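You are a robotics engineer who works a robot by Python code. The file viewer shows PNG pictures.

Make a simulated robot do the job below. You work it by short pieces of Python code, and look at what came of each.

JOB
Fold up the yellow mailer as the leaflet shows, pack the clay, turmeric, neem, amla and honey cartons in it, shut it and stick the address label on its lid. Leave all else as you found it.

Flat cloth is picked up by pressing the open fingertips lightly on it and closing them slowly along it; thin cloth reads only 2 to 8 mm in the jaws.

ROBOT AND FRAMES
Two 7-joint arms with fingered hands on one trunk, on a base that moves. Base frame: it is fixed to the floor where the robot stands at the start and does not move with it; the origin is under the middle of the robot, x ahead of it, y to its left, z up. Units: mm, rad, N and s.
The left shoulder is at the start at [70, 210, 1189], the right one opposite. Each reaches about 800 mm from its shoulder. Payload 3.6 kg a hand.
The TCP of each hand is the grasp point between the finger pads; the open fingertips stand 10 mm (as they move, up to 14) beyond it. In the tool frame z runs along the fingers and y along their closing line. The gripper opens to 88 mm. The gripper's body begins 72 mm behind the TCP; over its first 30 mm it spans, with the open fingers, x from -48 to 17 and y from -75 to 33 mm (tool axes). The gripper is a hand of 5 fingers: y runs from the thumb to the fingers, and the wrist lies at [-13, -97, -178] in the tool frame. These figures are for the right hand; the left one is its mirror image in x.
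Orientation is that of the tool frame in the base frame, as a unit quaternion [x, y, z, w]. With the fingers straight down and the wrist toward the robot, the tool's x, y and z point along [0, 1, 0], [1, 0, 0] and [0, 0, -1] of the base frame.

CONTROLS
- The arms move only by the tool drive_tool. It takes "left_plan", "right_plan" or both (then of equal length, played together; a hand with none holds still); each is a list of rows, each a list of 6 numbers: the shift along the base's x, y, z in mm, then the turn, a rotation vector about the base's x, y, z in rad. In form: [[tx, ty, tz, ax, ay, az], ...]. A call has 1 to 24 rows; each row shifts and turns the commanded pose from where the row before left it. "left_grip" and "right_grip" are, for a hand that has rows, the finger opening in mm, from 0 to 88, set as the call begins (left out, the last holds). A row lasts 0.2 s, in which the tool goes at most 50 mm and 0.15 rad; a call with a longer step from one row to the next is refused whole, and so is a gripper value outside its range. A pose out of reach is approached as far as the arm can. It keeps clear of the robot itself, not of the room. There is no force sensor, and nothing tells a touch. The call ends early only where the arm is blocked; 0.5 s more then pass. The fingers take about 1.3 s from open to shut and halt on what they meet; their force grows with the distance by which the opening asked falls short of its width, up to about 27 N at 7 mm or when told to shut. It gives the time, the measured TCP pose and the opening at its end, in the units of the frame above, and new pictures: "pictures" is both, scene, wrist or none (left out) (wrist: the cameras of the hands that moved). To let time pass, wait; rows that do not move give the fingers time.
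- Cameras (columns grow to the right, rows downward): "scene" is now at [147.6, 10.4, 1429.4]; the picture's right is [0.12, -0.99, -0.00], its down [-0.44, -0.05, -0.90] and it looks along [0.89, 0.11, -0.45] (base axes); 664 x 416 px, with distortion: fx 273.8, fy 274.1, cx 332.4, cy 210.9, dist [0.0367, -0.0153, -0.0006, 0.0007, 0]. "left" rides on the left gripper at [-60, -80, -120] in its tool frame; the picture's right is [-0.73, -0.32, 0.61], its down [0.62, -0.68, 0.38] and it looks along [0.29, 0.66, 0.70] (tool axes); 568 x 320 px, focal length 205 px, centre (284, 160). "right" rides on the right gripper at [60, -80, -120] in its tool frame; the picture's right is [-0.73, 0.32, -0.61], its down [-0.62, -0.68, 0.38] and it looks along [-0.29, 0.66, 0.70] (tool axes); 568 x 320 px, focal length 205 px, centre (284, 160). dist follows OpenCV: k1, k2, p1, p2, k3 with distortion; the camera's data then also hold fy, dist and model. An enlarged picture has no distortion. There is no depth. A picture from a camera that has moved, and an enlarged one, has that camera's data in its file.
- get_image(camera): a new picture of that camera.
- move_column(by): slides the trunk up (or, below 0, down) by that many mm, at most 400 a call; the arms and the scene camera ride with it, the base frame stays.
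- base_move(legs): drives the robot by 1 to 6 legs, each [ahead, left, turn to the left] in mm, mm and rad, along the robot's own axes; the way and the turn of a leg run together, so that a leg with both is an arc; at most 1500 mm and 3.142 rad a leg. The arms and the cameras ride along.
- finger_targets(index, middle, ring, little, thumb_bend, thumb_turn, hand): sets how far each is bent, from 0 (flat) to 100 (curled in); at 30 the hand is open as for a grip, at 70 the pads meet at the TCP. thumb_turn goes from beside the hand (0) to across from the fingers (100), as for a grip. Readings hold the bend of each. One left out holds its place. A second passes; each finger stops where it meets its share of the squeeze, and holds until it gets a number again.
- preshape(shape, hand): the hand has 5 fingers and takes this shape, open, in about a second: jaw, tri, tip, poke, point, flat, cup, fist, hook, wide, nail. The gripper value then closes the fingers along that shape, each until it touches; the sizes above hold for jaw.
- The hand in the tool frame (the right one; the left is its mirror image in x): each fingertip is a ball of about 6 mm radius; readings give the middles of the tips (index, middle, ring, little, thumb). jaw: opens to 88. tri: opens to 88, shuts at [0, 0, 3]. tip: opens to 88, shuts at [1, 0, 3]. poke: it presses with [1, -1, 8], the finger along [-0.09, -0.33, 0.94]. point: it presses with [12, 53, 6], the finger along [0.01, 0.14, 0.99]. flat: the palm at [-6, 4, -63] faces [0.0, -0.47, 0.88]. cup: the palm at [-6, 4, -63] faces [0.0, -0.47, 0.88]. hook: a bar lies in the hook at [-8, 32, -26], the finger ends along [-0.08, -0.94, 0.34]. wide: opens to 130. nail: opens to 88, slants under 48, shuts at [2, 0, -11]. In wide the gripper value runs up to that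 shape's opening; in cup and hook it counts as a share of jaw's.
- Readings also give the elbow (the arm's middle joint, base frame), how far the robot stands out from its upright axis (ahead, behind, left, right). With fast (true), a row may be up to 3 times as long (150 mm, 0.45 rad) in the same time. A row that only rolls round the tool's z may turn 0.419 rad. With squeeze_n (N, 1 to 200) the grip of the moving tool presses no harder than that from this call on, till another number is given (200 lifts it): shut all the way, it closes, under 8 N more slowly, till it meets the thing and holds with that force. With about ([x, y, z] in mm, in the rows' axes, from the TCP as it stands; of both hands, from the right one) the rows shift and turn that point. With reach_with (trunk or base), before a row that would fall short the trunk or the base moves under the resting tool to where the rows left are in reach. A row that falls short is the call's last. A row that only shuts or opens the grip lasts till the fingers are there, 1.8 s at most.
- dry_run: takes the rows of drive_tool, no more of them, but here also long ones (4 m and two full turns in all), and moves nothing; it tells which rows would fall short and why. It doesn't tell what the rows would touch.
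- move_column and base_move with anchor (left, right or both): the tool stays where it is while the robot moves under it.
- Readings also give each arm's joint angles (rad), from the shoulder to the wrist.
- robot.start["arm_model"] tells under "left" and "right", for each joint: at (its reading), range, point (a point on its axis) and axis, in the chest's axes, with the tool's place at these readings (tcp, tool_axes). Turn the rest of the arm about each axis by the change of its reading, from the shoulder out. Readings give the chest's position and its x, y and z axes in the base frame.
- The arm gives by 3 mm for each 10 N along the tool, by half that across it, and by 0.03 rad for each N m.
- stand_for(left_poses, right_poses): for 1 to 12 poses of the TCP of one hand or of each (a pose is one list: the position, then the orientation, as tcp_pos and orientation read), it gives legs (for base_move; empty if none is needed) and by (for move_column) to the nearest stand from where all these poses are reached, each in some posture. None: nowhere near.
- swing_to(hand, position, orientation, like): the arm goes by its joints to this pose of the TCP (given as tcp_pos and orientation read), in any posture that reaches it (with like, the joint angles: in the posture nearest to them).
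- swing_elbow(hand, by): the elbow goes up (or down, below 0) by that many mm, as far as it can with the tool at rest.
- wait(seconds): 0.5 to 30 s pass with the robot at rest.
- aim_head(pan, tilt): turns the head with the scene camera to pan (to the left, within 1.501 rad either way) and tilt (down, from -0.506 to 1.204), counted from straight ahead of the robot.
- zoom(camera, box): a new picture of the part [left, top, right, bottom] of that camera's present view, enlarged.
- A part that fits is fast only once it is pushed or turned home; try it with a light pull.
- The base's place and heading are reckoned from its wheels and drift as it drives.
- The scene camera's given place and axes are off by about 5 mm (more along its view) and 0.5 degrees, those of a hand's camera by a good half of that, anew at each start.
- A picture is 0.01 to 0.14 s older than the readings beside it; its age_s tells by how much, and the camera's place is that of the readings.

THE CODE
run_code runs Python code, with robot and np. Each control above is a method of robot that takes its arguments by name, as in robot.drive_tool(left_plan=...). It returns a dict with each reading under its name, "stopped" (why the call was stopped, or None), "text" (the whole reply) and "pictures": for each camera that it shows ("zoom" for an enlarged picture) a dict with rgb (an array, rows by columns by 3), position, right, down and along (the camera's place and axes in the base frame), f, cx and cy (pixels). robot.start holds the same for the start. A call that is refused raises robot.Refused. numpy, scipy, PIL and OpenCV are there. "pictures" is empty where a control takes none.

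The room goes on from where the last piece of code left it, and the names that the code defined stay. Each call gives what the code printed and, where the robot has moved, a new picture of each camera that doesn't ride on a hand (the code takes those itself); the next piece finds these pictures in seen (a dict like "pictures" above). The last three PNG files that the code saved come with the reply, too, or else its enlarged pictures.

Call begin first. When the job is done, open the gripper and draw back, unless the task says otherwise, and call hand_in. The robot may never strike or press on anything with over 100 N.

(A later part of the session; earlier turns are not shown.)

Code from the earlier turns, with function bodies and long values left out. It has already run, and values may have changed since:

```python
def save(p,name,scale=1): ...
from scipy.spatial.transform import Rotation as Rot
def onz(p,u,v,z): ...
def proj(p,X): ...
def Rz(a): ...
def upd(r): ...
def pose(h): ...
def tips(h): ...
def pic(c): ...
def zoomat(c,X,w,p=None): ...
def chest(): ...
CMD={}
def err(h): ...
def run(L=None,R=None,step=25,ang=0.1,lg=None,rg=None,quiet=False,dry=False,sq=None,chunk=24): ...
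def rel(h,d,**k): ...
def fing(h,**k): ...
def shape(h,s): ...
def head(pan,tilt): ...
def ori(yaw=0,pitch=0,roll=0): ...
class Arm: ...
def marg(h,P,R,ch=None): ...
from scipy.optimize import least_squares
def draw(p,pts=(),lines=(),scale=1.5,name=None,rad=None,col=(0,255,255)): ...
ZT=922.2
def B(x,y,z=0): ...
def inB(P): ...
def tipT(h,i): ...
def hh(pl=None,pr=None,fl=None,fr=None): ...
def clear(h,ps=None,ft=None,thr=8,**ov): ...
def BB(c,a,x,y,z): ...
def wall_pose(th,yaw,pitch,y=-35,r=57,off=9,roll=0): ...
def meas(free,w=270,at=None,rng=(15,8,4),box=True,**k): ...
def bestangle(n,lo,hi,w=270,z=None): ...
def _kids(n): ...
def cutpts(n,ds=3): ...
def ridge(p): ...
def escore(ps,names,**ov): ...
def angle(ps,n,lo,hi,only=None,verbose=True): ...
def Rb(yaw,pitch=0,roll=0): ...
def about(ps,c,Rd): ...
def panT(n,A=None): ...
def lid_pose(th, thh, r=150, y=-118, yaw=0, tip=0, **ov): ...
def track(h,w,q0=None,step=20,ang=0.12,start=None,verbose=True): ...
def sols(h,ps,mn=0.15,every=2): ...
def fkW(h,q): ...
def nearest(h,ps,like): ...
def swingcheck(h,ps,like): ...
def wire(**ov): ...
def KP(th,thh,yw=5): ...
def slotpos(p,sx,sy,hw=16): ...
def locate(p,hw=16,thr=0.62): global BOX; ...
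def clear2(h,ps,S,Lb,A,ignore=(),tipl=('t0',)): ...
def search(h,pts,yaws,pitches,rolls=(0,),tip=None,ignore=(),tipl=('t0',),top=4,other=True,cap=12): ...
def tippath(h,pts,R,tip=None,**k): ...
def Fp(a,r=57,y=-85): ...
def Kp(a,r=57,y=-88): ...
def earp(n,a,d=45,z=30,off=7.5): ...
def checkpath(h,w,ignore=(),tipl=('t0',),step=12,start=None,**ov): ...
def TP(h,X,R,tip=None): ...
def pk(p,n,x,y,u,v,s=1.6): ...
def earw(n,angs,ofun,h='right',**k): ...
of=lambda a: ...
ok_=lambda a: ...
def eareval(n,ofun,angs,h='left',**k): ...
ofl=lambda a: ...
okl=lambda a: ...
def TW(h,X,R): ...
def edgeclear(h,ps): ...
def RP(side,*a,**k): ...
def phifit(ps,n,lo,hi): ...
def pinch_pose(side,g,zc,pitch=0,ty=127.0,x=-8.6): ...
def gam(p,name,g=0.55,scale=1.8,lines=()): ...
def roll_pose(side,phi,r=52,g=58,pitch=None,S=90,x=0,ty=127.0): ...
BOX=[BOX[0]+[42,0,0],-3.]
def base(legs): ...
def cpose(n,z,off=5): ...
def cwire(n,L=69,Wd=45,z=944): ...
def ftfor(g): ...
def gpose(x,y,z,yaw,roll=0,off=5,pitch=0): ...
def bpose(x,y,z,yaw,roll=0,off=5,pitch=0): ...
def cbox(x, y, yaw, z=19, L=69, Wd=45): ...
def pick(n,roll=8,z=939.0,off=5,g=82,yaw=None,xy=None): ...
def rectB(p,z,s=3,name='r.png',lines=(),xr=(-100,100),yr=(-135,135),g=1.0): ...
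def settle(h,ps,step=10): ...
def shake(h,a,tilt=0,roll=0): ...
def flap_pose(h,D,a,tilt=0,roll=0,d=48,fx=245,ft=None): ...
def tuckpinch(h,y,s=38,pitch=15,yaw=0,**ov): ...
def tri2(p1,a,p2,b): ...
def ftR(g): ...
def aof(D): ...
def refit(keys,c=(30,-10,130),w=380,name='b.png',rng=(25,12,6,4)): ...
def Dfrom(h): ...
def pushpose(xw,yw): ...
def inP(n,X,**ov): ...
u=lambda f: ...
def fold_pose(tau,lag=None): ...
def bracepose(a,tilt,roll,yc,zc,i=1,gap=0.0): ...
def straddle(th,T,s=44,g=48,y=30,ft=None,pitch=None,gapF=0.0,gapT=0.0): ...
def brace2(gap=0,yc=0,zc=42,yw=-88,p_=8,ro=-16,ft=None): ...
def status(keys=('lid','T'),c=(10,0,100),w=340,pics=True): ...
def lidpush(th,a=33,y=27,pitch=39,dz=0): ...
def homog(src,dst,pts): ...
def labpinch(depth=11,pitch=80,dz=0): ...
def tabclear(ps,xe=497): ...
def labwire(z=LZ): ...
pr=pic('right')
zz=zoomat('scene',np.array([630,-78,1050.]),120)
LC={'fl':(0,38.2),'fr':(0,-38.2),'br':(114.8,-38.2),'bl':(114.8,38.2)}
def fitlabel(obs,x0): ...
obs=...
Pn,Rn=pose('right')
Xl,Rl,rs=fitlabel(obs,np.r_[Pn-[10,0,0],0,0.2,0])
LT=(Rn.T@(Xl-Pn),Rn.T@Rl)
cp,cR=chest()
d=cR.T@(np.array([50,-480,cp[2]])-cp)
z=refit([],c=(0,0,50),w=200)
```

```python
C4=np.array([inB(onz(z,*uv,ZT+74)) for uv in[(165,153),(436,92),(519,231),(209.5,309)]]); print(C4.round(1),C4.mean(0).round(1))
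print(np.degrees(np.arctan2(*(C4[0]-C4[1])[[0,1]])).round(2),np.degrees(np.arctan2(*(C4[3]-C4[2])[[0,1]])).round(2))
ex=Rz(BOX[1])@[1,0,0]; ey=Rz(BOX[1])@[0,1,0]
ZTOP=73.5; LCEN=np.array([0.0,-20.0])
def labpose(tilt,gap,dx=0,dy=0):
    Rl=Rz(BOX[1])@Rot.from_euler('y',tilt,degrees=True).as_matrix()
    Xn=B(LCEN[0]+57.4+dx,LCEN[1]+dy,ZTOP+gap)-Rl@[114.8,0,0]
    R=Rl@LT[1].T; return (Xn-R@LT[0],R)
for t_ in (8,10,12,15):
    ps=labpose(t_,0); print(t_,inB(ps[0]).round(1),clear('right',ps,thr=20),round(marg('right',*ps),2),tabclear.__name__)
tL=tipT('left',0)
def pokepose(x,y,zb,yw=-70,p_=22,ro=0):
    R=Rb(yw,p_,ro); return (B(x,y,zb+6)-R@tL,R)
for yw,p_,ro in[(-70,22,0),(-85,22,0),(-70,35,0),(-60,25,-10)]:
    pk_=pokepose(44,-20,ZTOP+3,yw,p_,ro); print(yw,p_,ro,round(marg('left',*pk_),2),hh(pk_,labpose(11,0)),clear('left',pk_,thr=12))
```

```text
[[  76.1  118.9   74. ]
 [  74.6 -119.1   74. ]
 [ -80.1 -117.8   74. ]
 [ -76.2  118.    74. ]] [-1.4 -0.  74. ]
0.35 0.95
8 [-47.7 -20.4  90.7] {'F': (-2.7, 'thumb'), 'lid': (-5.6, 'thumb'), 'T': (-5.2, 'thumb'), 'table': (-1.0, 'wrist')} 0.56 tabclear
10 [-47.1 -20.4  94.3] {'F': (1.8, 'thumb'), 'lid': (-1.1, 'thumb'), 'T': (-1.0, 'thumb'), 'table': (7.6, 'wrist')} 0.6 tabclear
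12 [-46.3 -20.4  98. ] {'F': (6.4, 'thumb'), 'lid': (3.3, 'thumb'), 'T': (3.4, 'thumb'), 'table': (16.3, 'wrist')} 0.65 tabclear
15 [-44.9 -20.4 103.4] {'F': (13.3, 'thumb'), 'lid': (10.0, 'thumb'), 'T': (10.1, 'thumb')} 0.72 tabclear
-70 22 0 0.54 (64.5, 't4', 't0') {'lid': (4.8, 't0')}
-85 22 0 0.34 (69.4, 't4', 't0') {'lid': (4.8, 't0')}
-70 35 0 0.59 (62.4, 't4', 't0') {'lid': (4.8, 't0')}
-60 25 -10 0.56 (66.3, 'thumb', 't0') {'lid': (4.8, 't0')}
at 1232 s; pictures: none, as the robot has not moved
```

```python
BOX[1]-=0.5; LCEN=np.array([-1.0,-20.0]); ex=Rz(BOX[1])@[1,0,0]; ey=Rz(BOX[1])@[0,1,0]
hv=labpose(14,14)
w=[(hv[0]+[0,0,45],hv[1]),hv]; track('right',w)
wl=[(np.array([620,-330,1130.]),Rb(-70,25)),pokepose(44,110,ZTOP+70,-70,28)]; track('left',wl)
run(R=w,step=18); run(L=wl,step=25)
def labnow():
    Pn,Rn=pose('right'); Xn=Pn+Rn@LT[0]; Rl=Rn@LT[1]
    return [[Xn+Rl@[*LC[k],0] for k in('fl','fr','br','bl','fl')]]
TGT=[[B(LCEN[0]+a,LCEN[1]+b,ZTOP) for a,b in[(57.4,38.2),(57.4,-38.2),(-57.4,-38.2),(-57.4,38.2),(57.4,38.2)]]]
zz=zoomat('scene',B(0,-10,80),170); draw(zz,lines=labnow()+TGT,scale=1.7,name='b.png')
pl=zoomat('left',B(0,-20,85),330); draw(pl,lines=labnow()+TGT,scale=2,name='a.png')
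pr=pic('right'); draw(pr,lines=labnow()+TGT,scale=2,name='c.png')
print(np.array([inB(X) for X in labnow()[0][:4]]).round(1))
```

```text
[ 601. -594. 1083.] marg 0.41 jump 0.06 [ 0.34  0.63 -1.01  1.71 -1.7  -0.94  2.25]
   [ 601. -594. 1038.] marg 0.42 jump 0.06 [ 0.32  0.56 -1.03  1.54 -1.83 -1.    2.39]
   [ 620. -330. 1130.] marg 0.25 jump 0.05 [ 0.92  0.89 -0.92  1.64  1.77 -0.76 -0.68]
   [ 663. -442. 1073.] marg 0.68 jump 0.05 [ 0.92  0.54 -1.02  1.39  1.61 -0.61 -0.69]
right at [ 602.2 -592.8 1037.2] err [ 0.9  0.9 -0.6] [ 0.2  0.1 -0. ]
left at [ 663.4 -445.2 1074.6] err [ 0.1 -2.8  1.4] [0.2 0.4 0.1]
[[-55.8  17.4 114.4]
 [-55.7 -59.  114.1]
 [ 55.6 -58.8  86.1]
 [ 55.5  17.6  86.5]]
at 1239 s; pictures: scene, b.png, a.png, c.png
```

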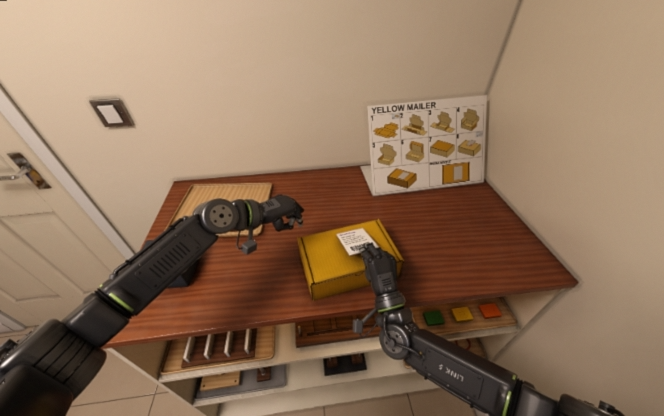

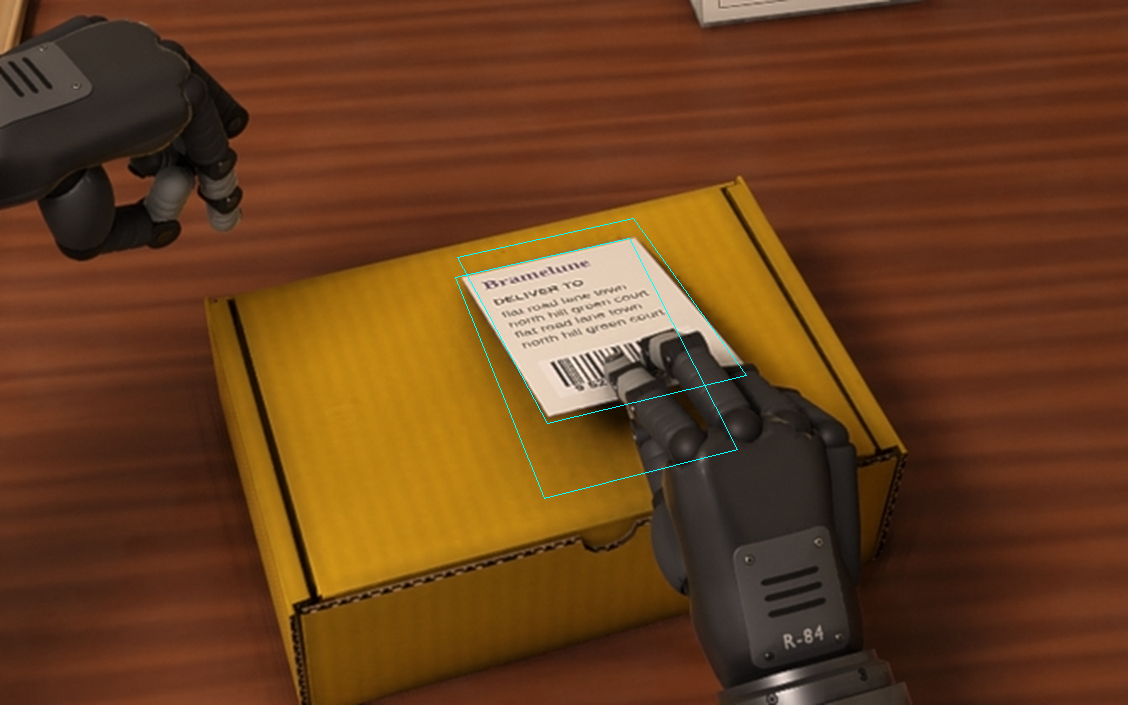

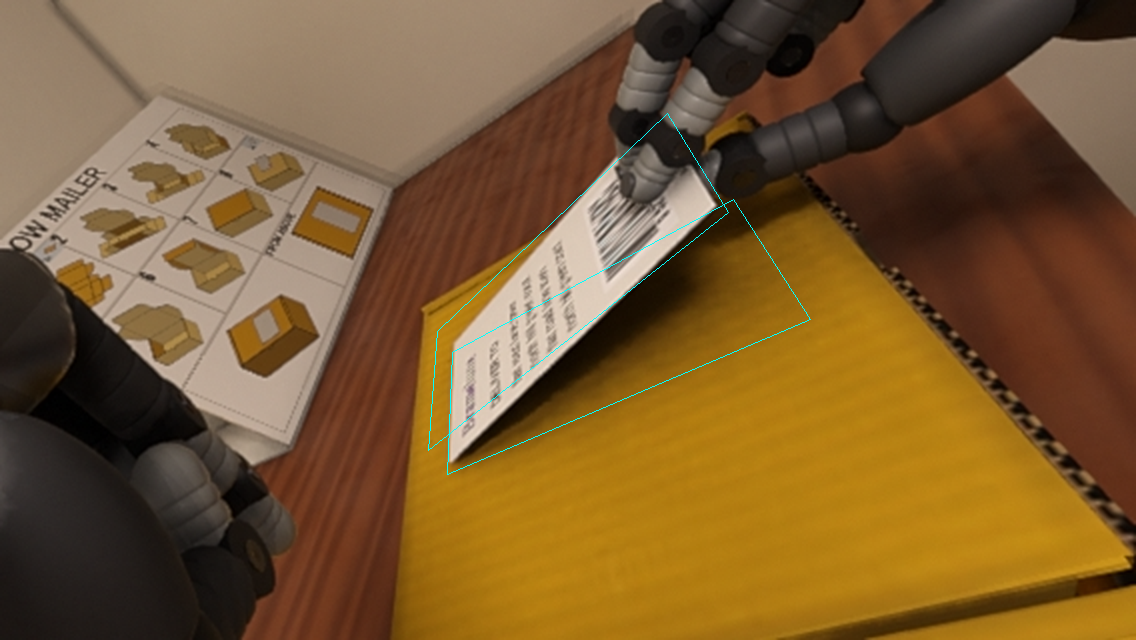

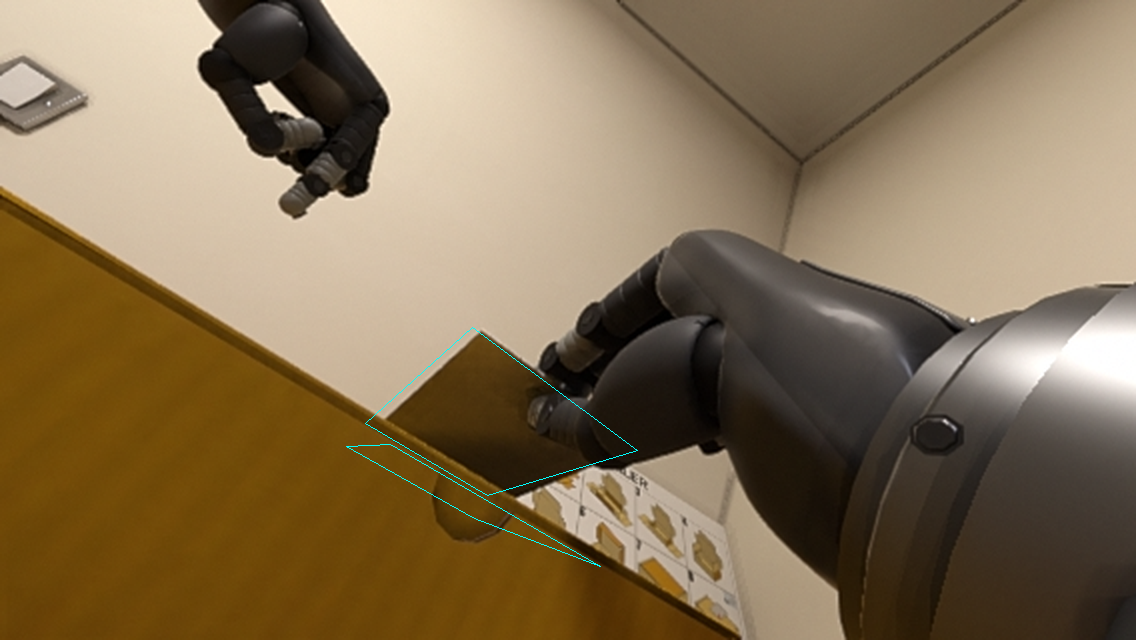

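```python
obs=[(zz,'bl',461/1.7-.5,277/1.7-.5,1),(zz,'br',637/1.7-.5,238/1.7-.5,1),(zz,'fl',548/1.7-.5,417/1.7-.5,1),(pl,'bl',452/2-.5,463/2-.5,.6),(pl,'br',453/2-.5,347/2-.5,.6),(pl,'fl',720/2-.5,205/2-.5,.6)]
Pn,Rn=pose('right')
Xl,Rl,rs=fitlabel(obs,np.r_[Pn+Rn@LT[0],Rot.from_matrix(Rn@LT[1]).as_rotvec()]); print(Rot.from_matrix(Rz(BOX[1]).T@Rl).as_euler('ZYX',degrees=True).round(1),rs)
LT=(Rn.T@(Xl-Pn),Rn.T@Rl); print(LT[0].round(1)); print(np.array([inB(X) for X in labnow()[0][:4]]).round(1))
z5=zoomat('left',B(55,0,75),130); gam(z5,'a.png',0.9,1.8)
z6=zoomat('scene',B(50,-20,75),70); gam(z6,'b.png',0.9,1.6)
```

```text
[ 0.2 20.2  0.3] [ 0.1  0.2 -0.6  0.   0.3 -0.  -0.4  0.1  0.6 -0.9 -0.3  0.5]
[-0.6  0.2 -7.4]
[[-54.4  16.3 116.3]
 [-54.3 -60.1 115.9]
 [ 53.4 -59.7  76.1]
 [ 53.3  16.7  76.5]]
at 1239 s; pictures: a.png, b.png
```

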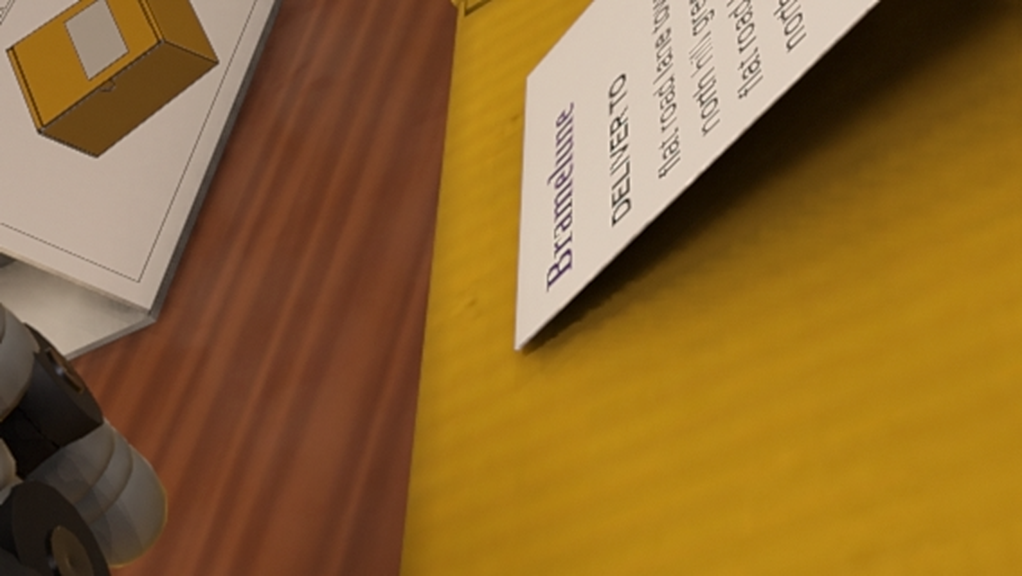

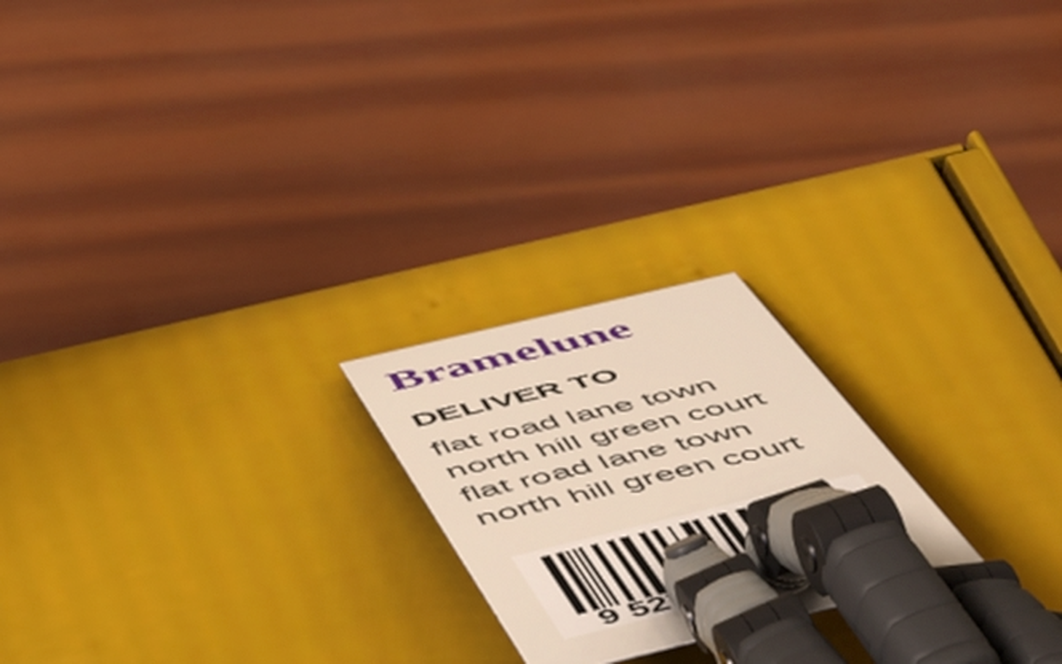

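```python
run(R=[(CMD['right'][0]+ey*1.5-ex*0.5+[0,0,-13],CMD['right'][1])],step=3); print(clear('right',thr=25))
w=[pokepose(42,20,ZTOP+40,-70,28),pokepose(42,-20,ZTOP+18,-70,28)]
print([hh(ps,CMD['right']) for ps in w]); run(L=w,step=18)
zz=zoomat('scene',B(0,-10,80),170); draw(zz,pts=tips('left')[:1],lines=TGT,scale=1.7,name='b.png')
pl=pic('left'); draw(pl,lines=TGT,scale=2,name='a.png')
pr=pic('right'); draw(pr,scale=2,name='c.png'); print(inB(tips('left')[0]).round(1),err('left'))
```

```text
right at [ 602.7 -593.7 1024.4] err [ 2.2 -1.4 -0.4] [ 0.2 -0.   0. ]
{'F': (10.9, 'thumb'), 'lid': (7.6, 'thumb'), 'T': (7.8, 'thumb')}
[(82.0, 't0', 't0'), (68.5, 't4', 't0')]
left at [ 687.8 -571.7 1021.1] err [ 0.5 -1.5 -0.1] [0.1 0.3 0.1]
[ 40.7 -17.5  97.7] (array([ 0.494, -1.51 , -0.13 ]), array([0.127, 0.264, 0.068]))
at 1244 s; pictures: scene, b.png, a.png, c.png
```

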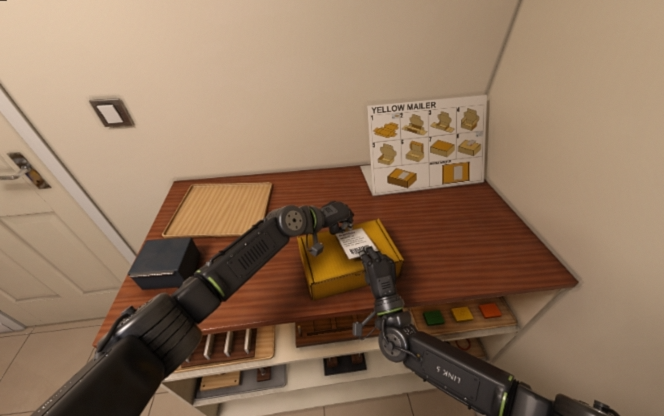

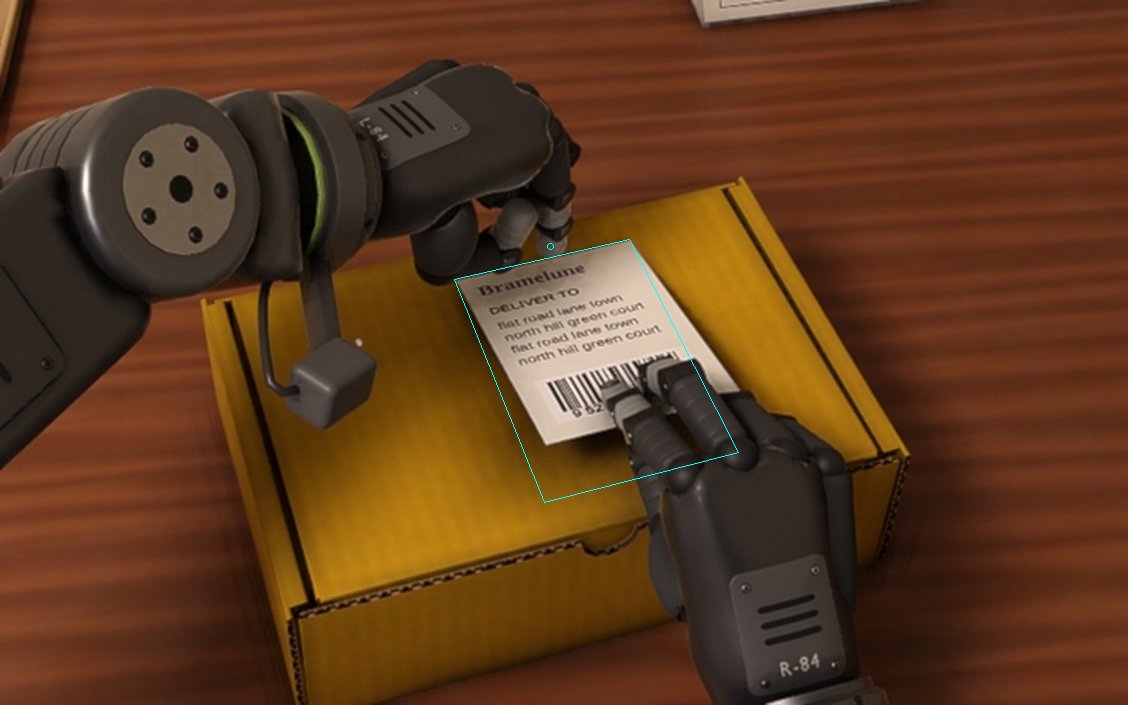

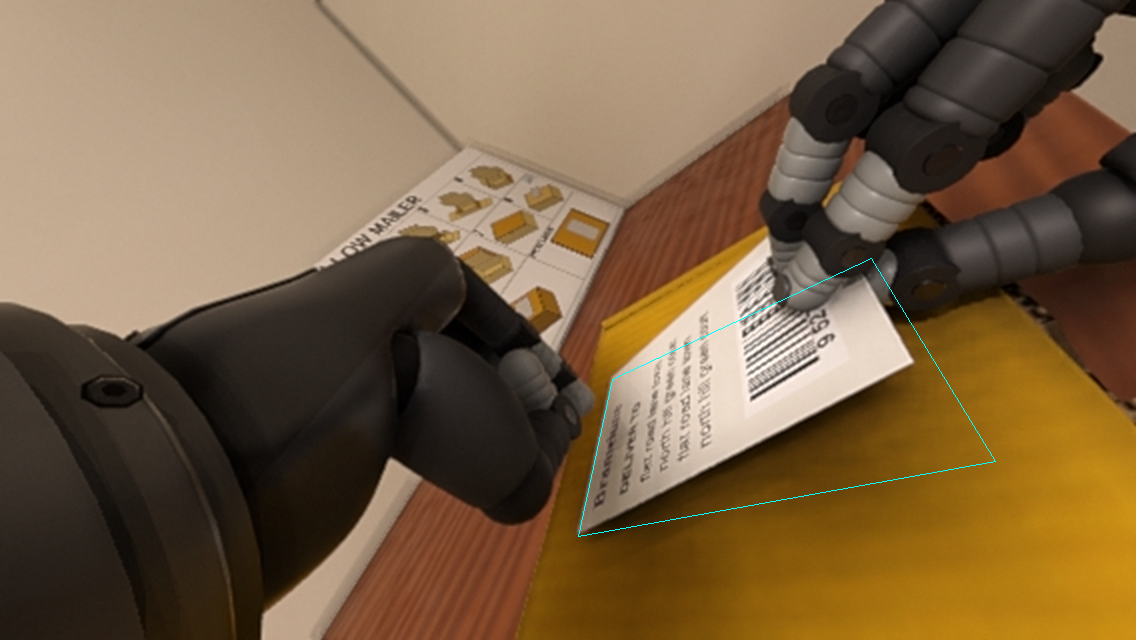

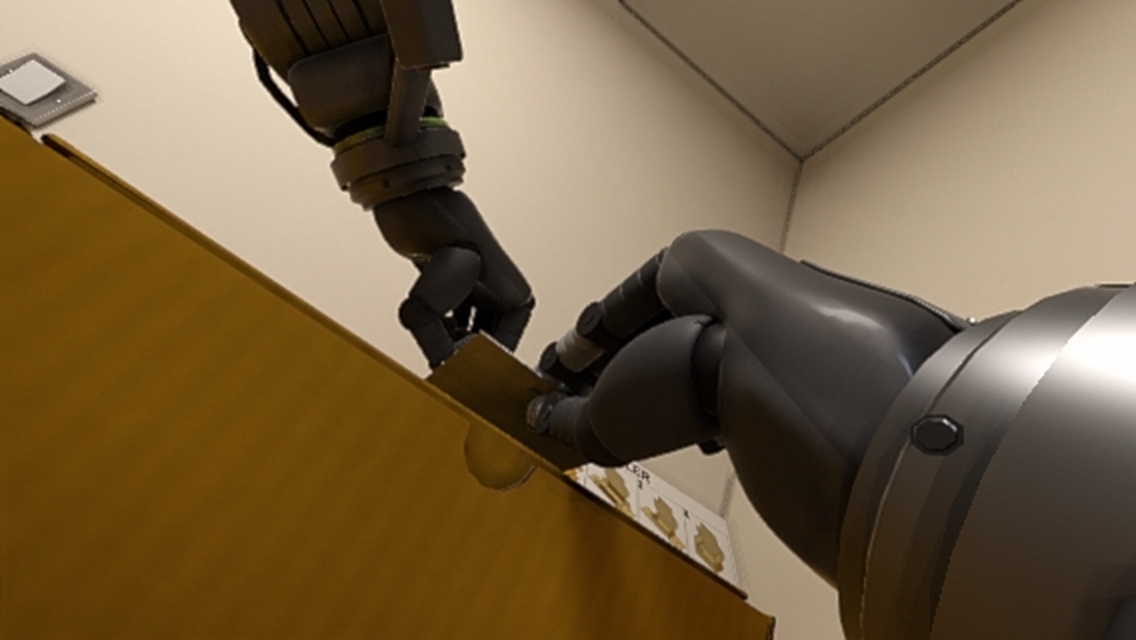

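```python
run(L=[pokepose(44,-21,ZTOP+14,-70,17)],step=8); print(inB(tips('left')[0]).round(1),clear('left',thr=30))
for zb in (ZTOP+6,ZTOP+3,ZTOP+0.5):
    run(L=[pokepose(44,-21,zb,-70,17)],step=2,quiet=True); print(zb+6,inB(tips('left')[0]).round(1),tipT('left',0).round(1),err('left')[0].round(1))
zz=zoomat('scene',B(0,-10,80),170); draw(zz,pts=tips('left')[:1],lines=TGT,scale=1.7,name='b.png')
pl=pic('left'); draw(pl,lines=TGT,scale=2,name='a.png')
```

```text
left at [ 690.6 -574.1 1020. ] err [ 1.  -3.   1.8] [ 0.  -0.1  0. ]
[ 43.  -20.2  96.5] {'lid': (18.7, 't0')}
85.5 [ 42.6 -20.   89.1] [-2.4  0.   1.4] [ 0.6 -2.9  2.4]
82.5 [ 42.5 -19.5  85.1] [-2.4  0.   1.4] [ 0.5 -2.4  1.4]
80.0 [ 42.7 -19.1  83.4] [-2.4  0.   1.4] [ 0.5 -2.   2.2]
at 1248 s; pictures: scene, b.png, a.png
```

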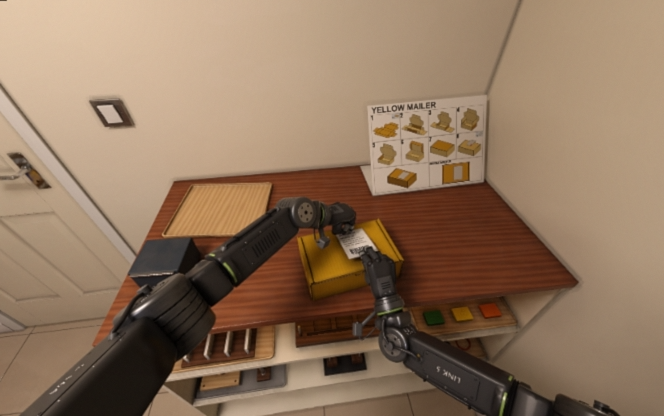

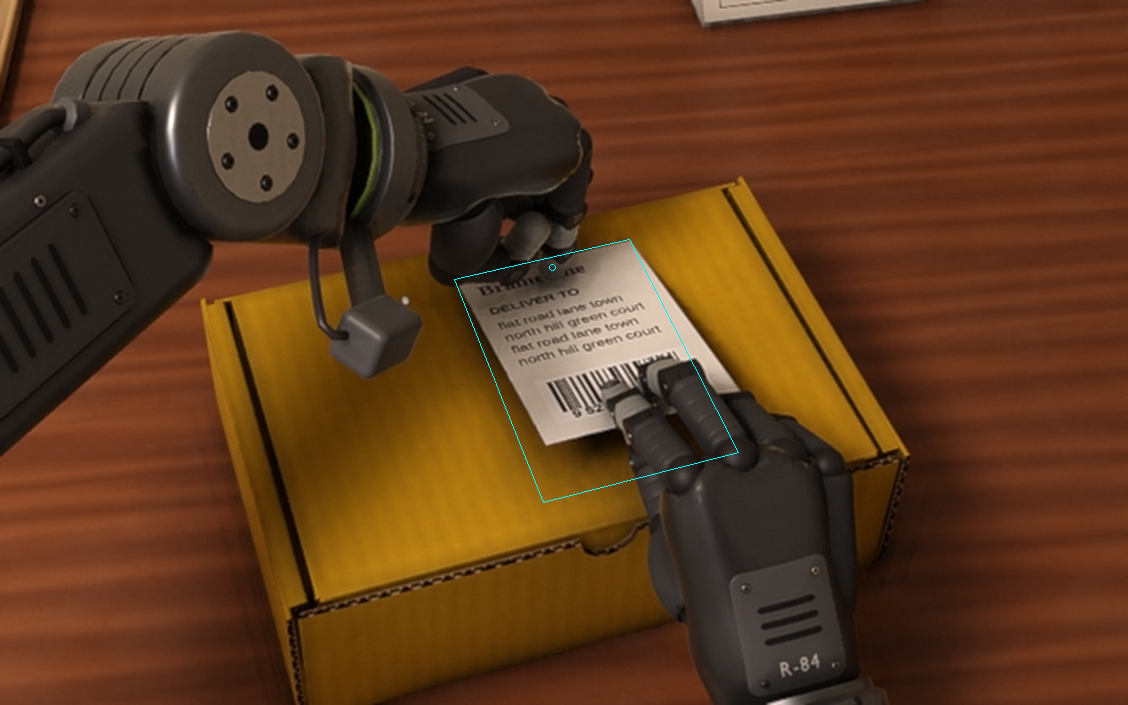

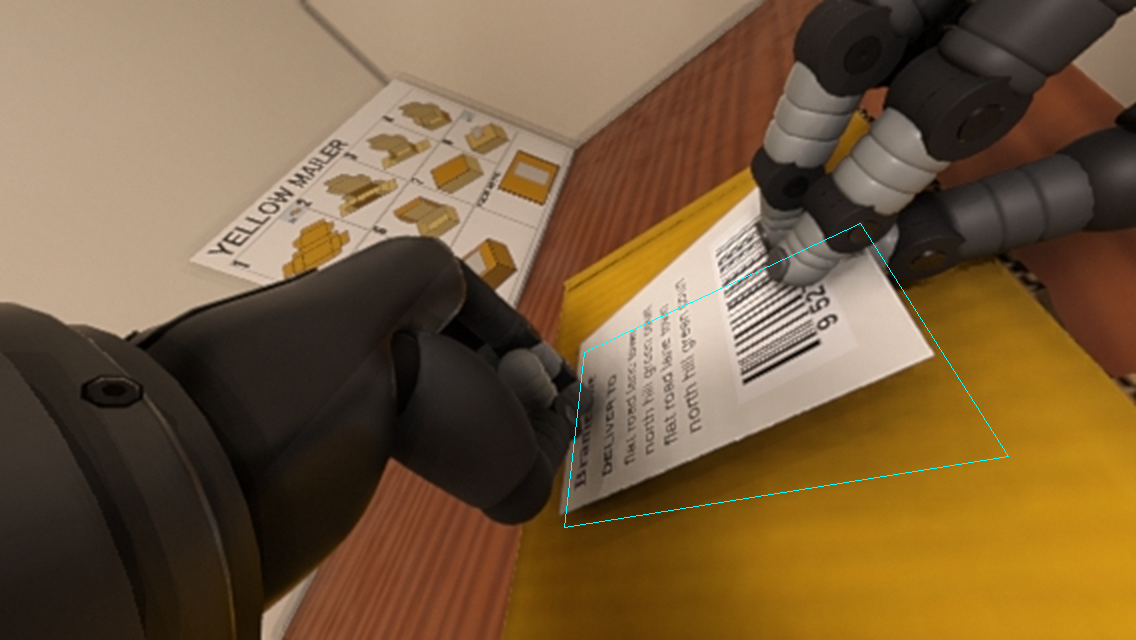

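```python
run(L=[pokepose(44,-21,ZTOP-2,-70,17)],step=2,quiet=True); print(inB(tips('left')[0]).round(1),tipT('left',0).round(1),err('left')[0].round(1))
fing('right',index=45,middle=45); print([tipT('right',i).round(1) for i in(0,1,4)])
print(inB(tips('left')[0]).round(1),tipT('left',0).round(1),err('left')[0].round(1))
zz=zoomat('scene',B(0,-10,80),170); draw(zz,pts=tips('left')[:1],lines=TGT,scale=1.7,name='b.png')
pl=pic('left'); draw(pl,lines=TGT,scale=2,name='a.png'); draw(pic('right'),scale=2,name='c.png')
```

```text
[ 42.7 -18.9  81.3] [-2.8 -1.4  1.5] [ 1.6 -2.7  3.2]
[array([ 8.9, 21.7,  6.2]), array([-5.9, 31. ,  4.5]), array([-1.1, -6.4,  3.4])]
[ 44.1 -19.7  79.5] [-1.7 -0.4  3.6] [ 1.3 -2.5  3.1]
at 1251 s; pictures: scene, b.png, a.png, c.png
```

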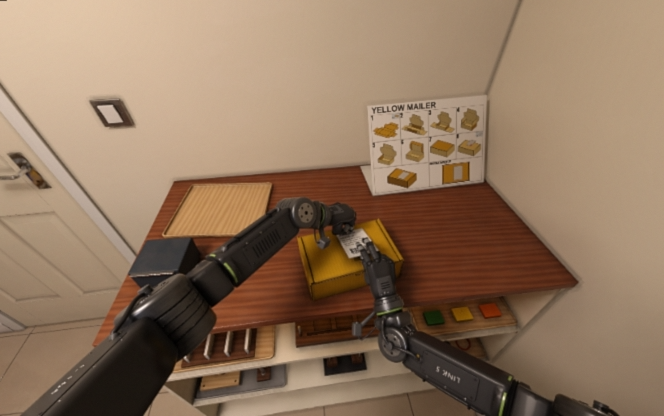

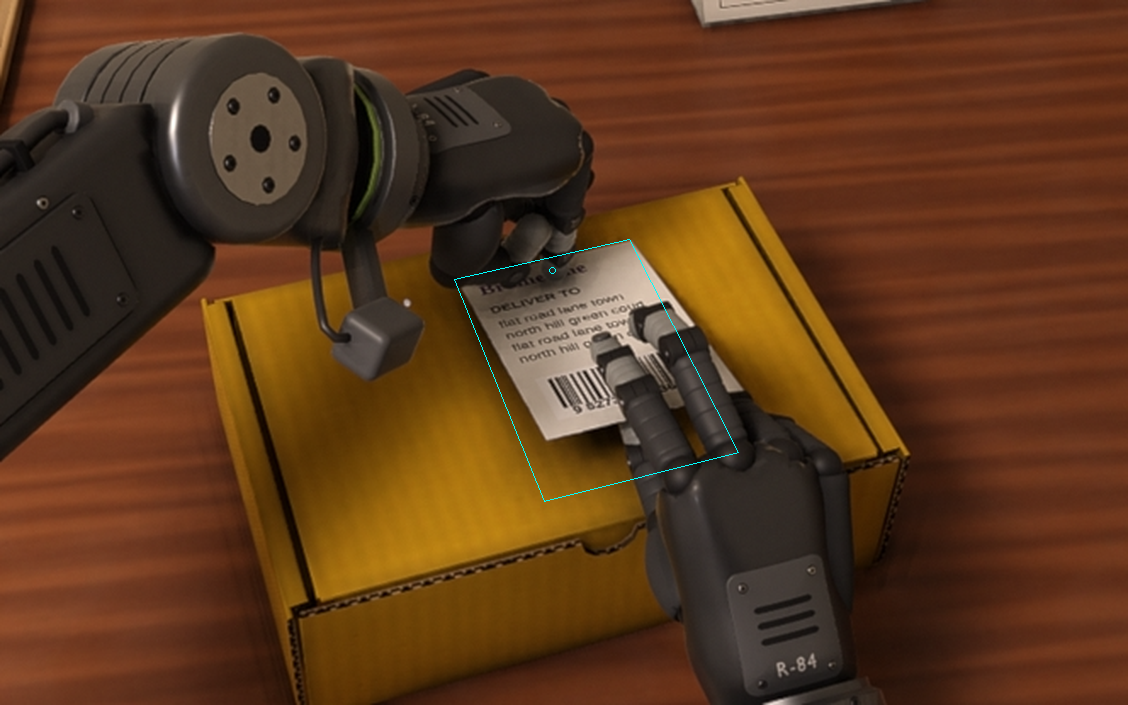

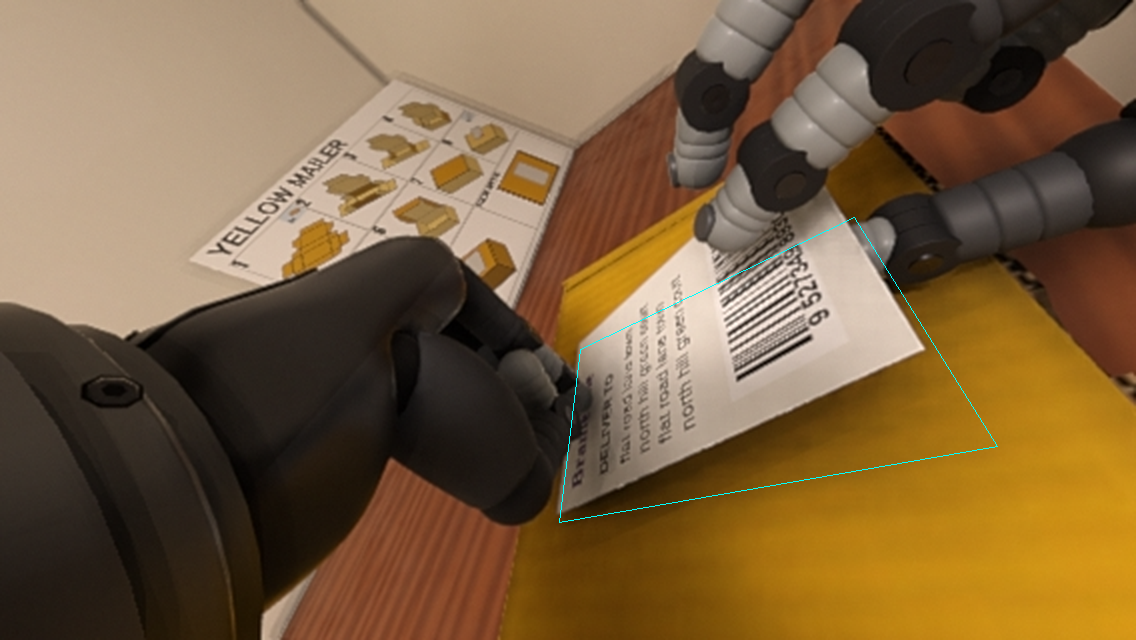

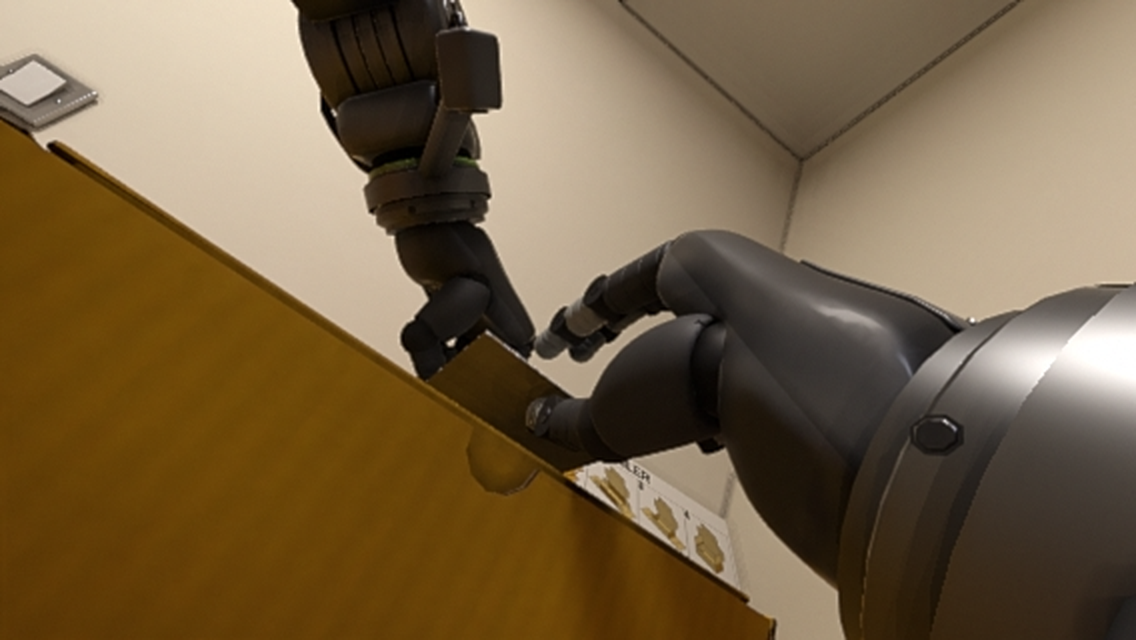

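```python
Pr,Rr_=CMD['right']; Pl,Rl_=CMD['left']
run(L=[(Pl+[0,0,-0.7],Rl_),(Pl+[0,0,-1.5],Rl_),(Pl+[0,0,-2.5],Rl_)],R=[(Pr-ex*2+[0,0,-5],Rr_),(Pr-ex*12+[0,0,-6],Rr_),(Pr-ex*28+[0,0,-5],Rr_)],step=2.5)
print(inB(tips('left')[0]).round(1),tipT('left',0).round(1),err('left')[0].round(1),inB(tips('right')[4]).round(1))
zz=zoomat('scene',B(0,-10,80),170); draw(zz,pts=tips('left')[:1],lines=TGT,scale=1.7,name='b.png')
pl=pic('left'); draw(pl,lines=TGT,scale=2,name='a.png')
```

```text
left at [ 690.  -573.7 1002.6] err [ 0.4 -2.6  2.9] [ 0.2 -0.   0. ]
right at [ 573.7 -599.  1017.7] err [ 0.6 -1.1 -2.1] [ 0.3  0.2 -0. ]
[ 43.2 -19.7  76.8] [-1.7 -0.4  3.6] [ 0.4 -2.6  2.9] [-74.3 -22.   88. ]
at 1255 s; pictures: scene, b.png, a.png
```

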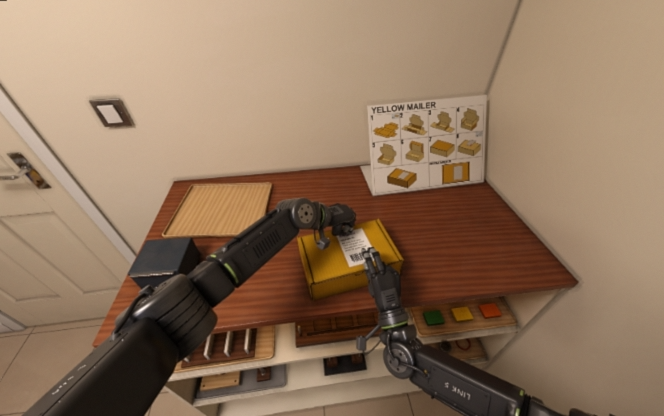

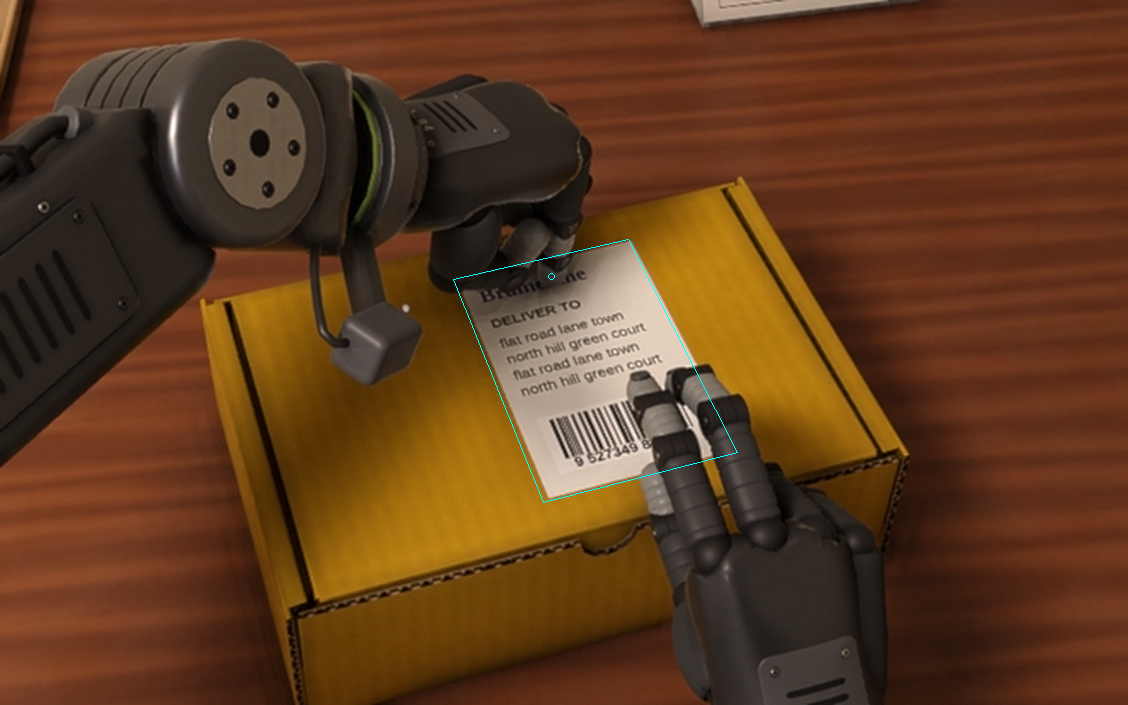

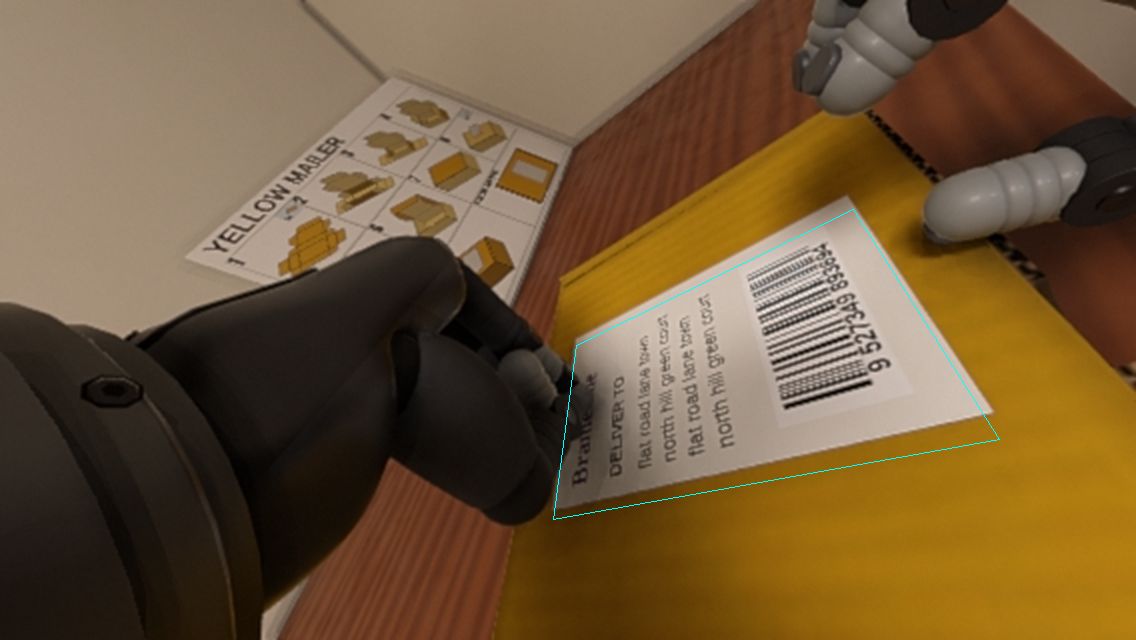

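```python
Pr,Rr_=CMD['right']
run(R=[(Pr-ex*25+[0,0,25],Rr_),(Pr-ex*40-ey*150+[0,0,70],ori(5,65))],step=20)
def press(x,y,give=2.8,maxd=15,hover=True,base_=None):
    if hover:
        run(L=[pokepose(x,y,ZTOP+8,-70,17)],step=12,quiet=True)
        e0=err('left')[0][2]
        run(L=[pokepose(x,y,ZTOP,-70,17)],step=4,quiet=True); e0=(e0+err('left')[0][2])/2 if base_ is None else base_
        d=0
    else:
        e0=base_; d=4.5
    log=[]
    while d<maxd:
        d+=1.5; run(L=[pokepose(x,y,ZTOP-d,-70,17)],step=3,quiet=True); e=err('left')[0][2]-e0; log.append(round(float(e),1))
        if e>=give: break
    print((x,y),'depth',d,'give',log,'tip',inB(tips('left')[0]).round(1),tipT('left',0).round(1))
    upd(robot.wait(seconds=1))
    return d
def lift(x,y): run(L=[pokepose(x,y,ZTOP+8,-70,17)],step=6,quiet=True)
press(44,-21,hover=False,base_=2.0); lift(44,-21)
press(0,-21); draw(pic('left'),lines=TGT,scale=2,name='a.png'); draw(pic('right'),scale=2,name='c.png'); lift(0,-21)
zz=zoomat('scene',B(0,-10,80),170); draw(zz,lines=TGT,scale=1.7,name='b.png')
```

```text
right at [ 565.5 -753.8 1089.5] err [ 1.9 -1.  -0.3] [ 0.2 -0.1  0.1]
(44, -21) depth 7.5 give [2.2, 3.5] tip [ 44.4 -21.7  77.8] [-1.3  2.3  3. ]
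(0, -21) depth 10.5 give [0.3, -0.4, 0.7, 0.8, 0.8, 2.1, 3.6] tip [ -1.1 -19.9  75.8] [-2.2  0.5  2.1]
at 1269 s; pictures: scene, a.png, c.png, b.png
```

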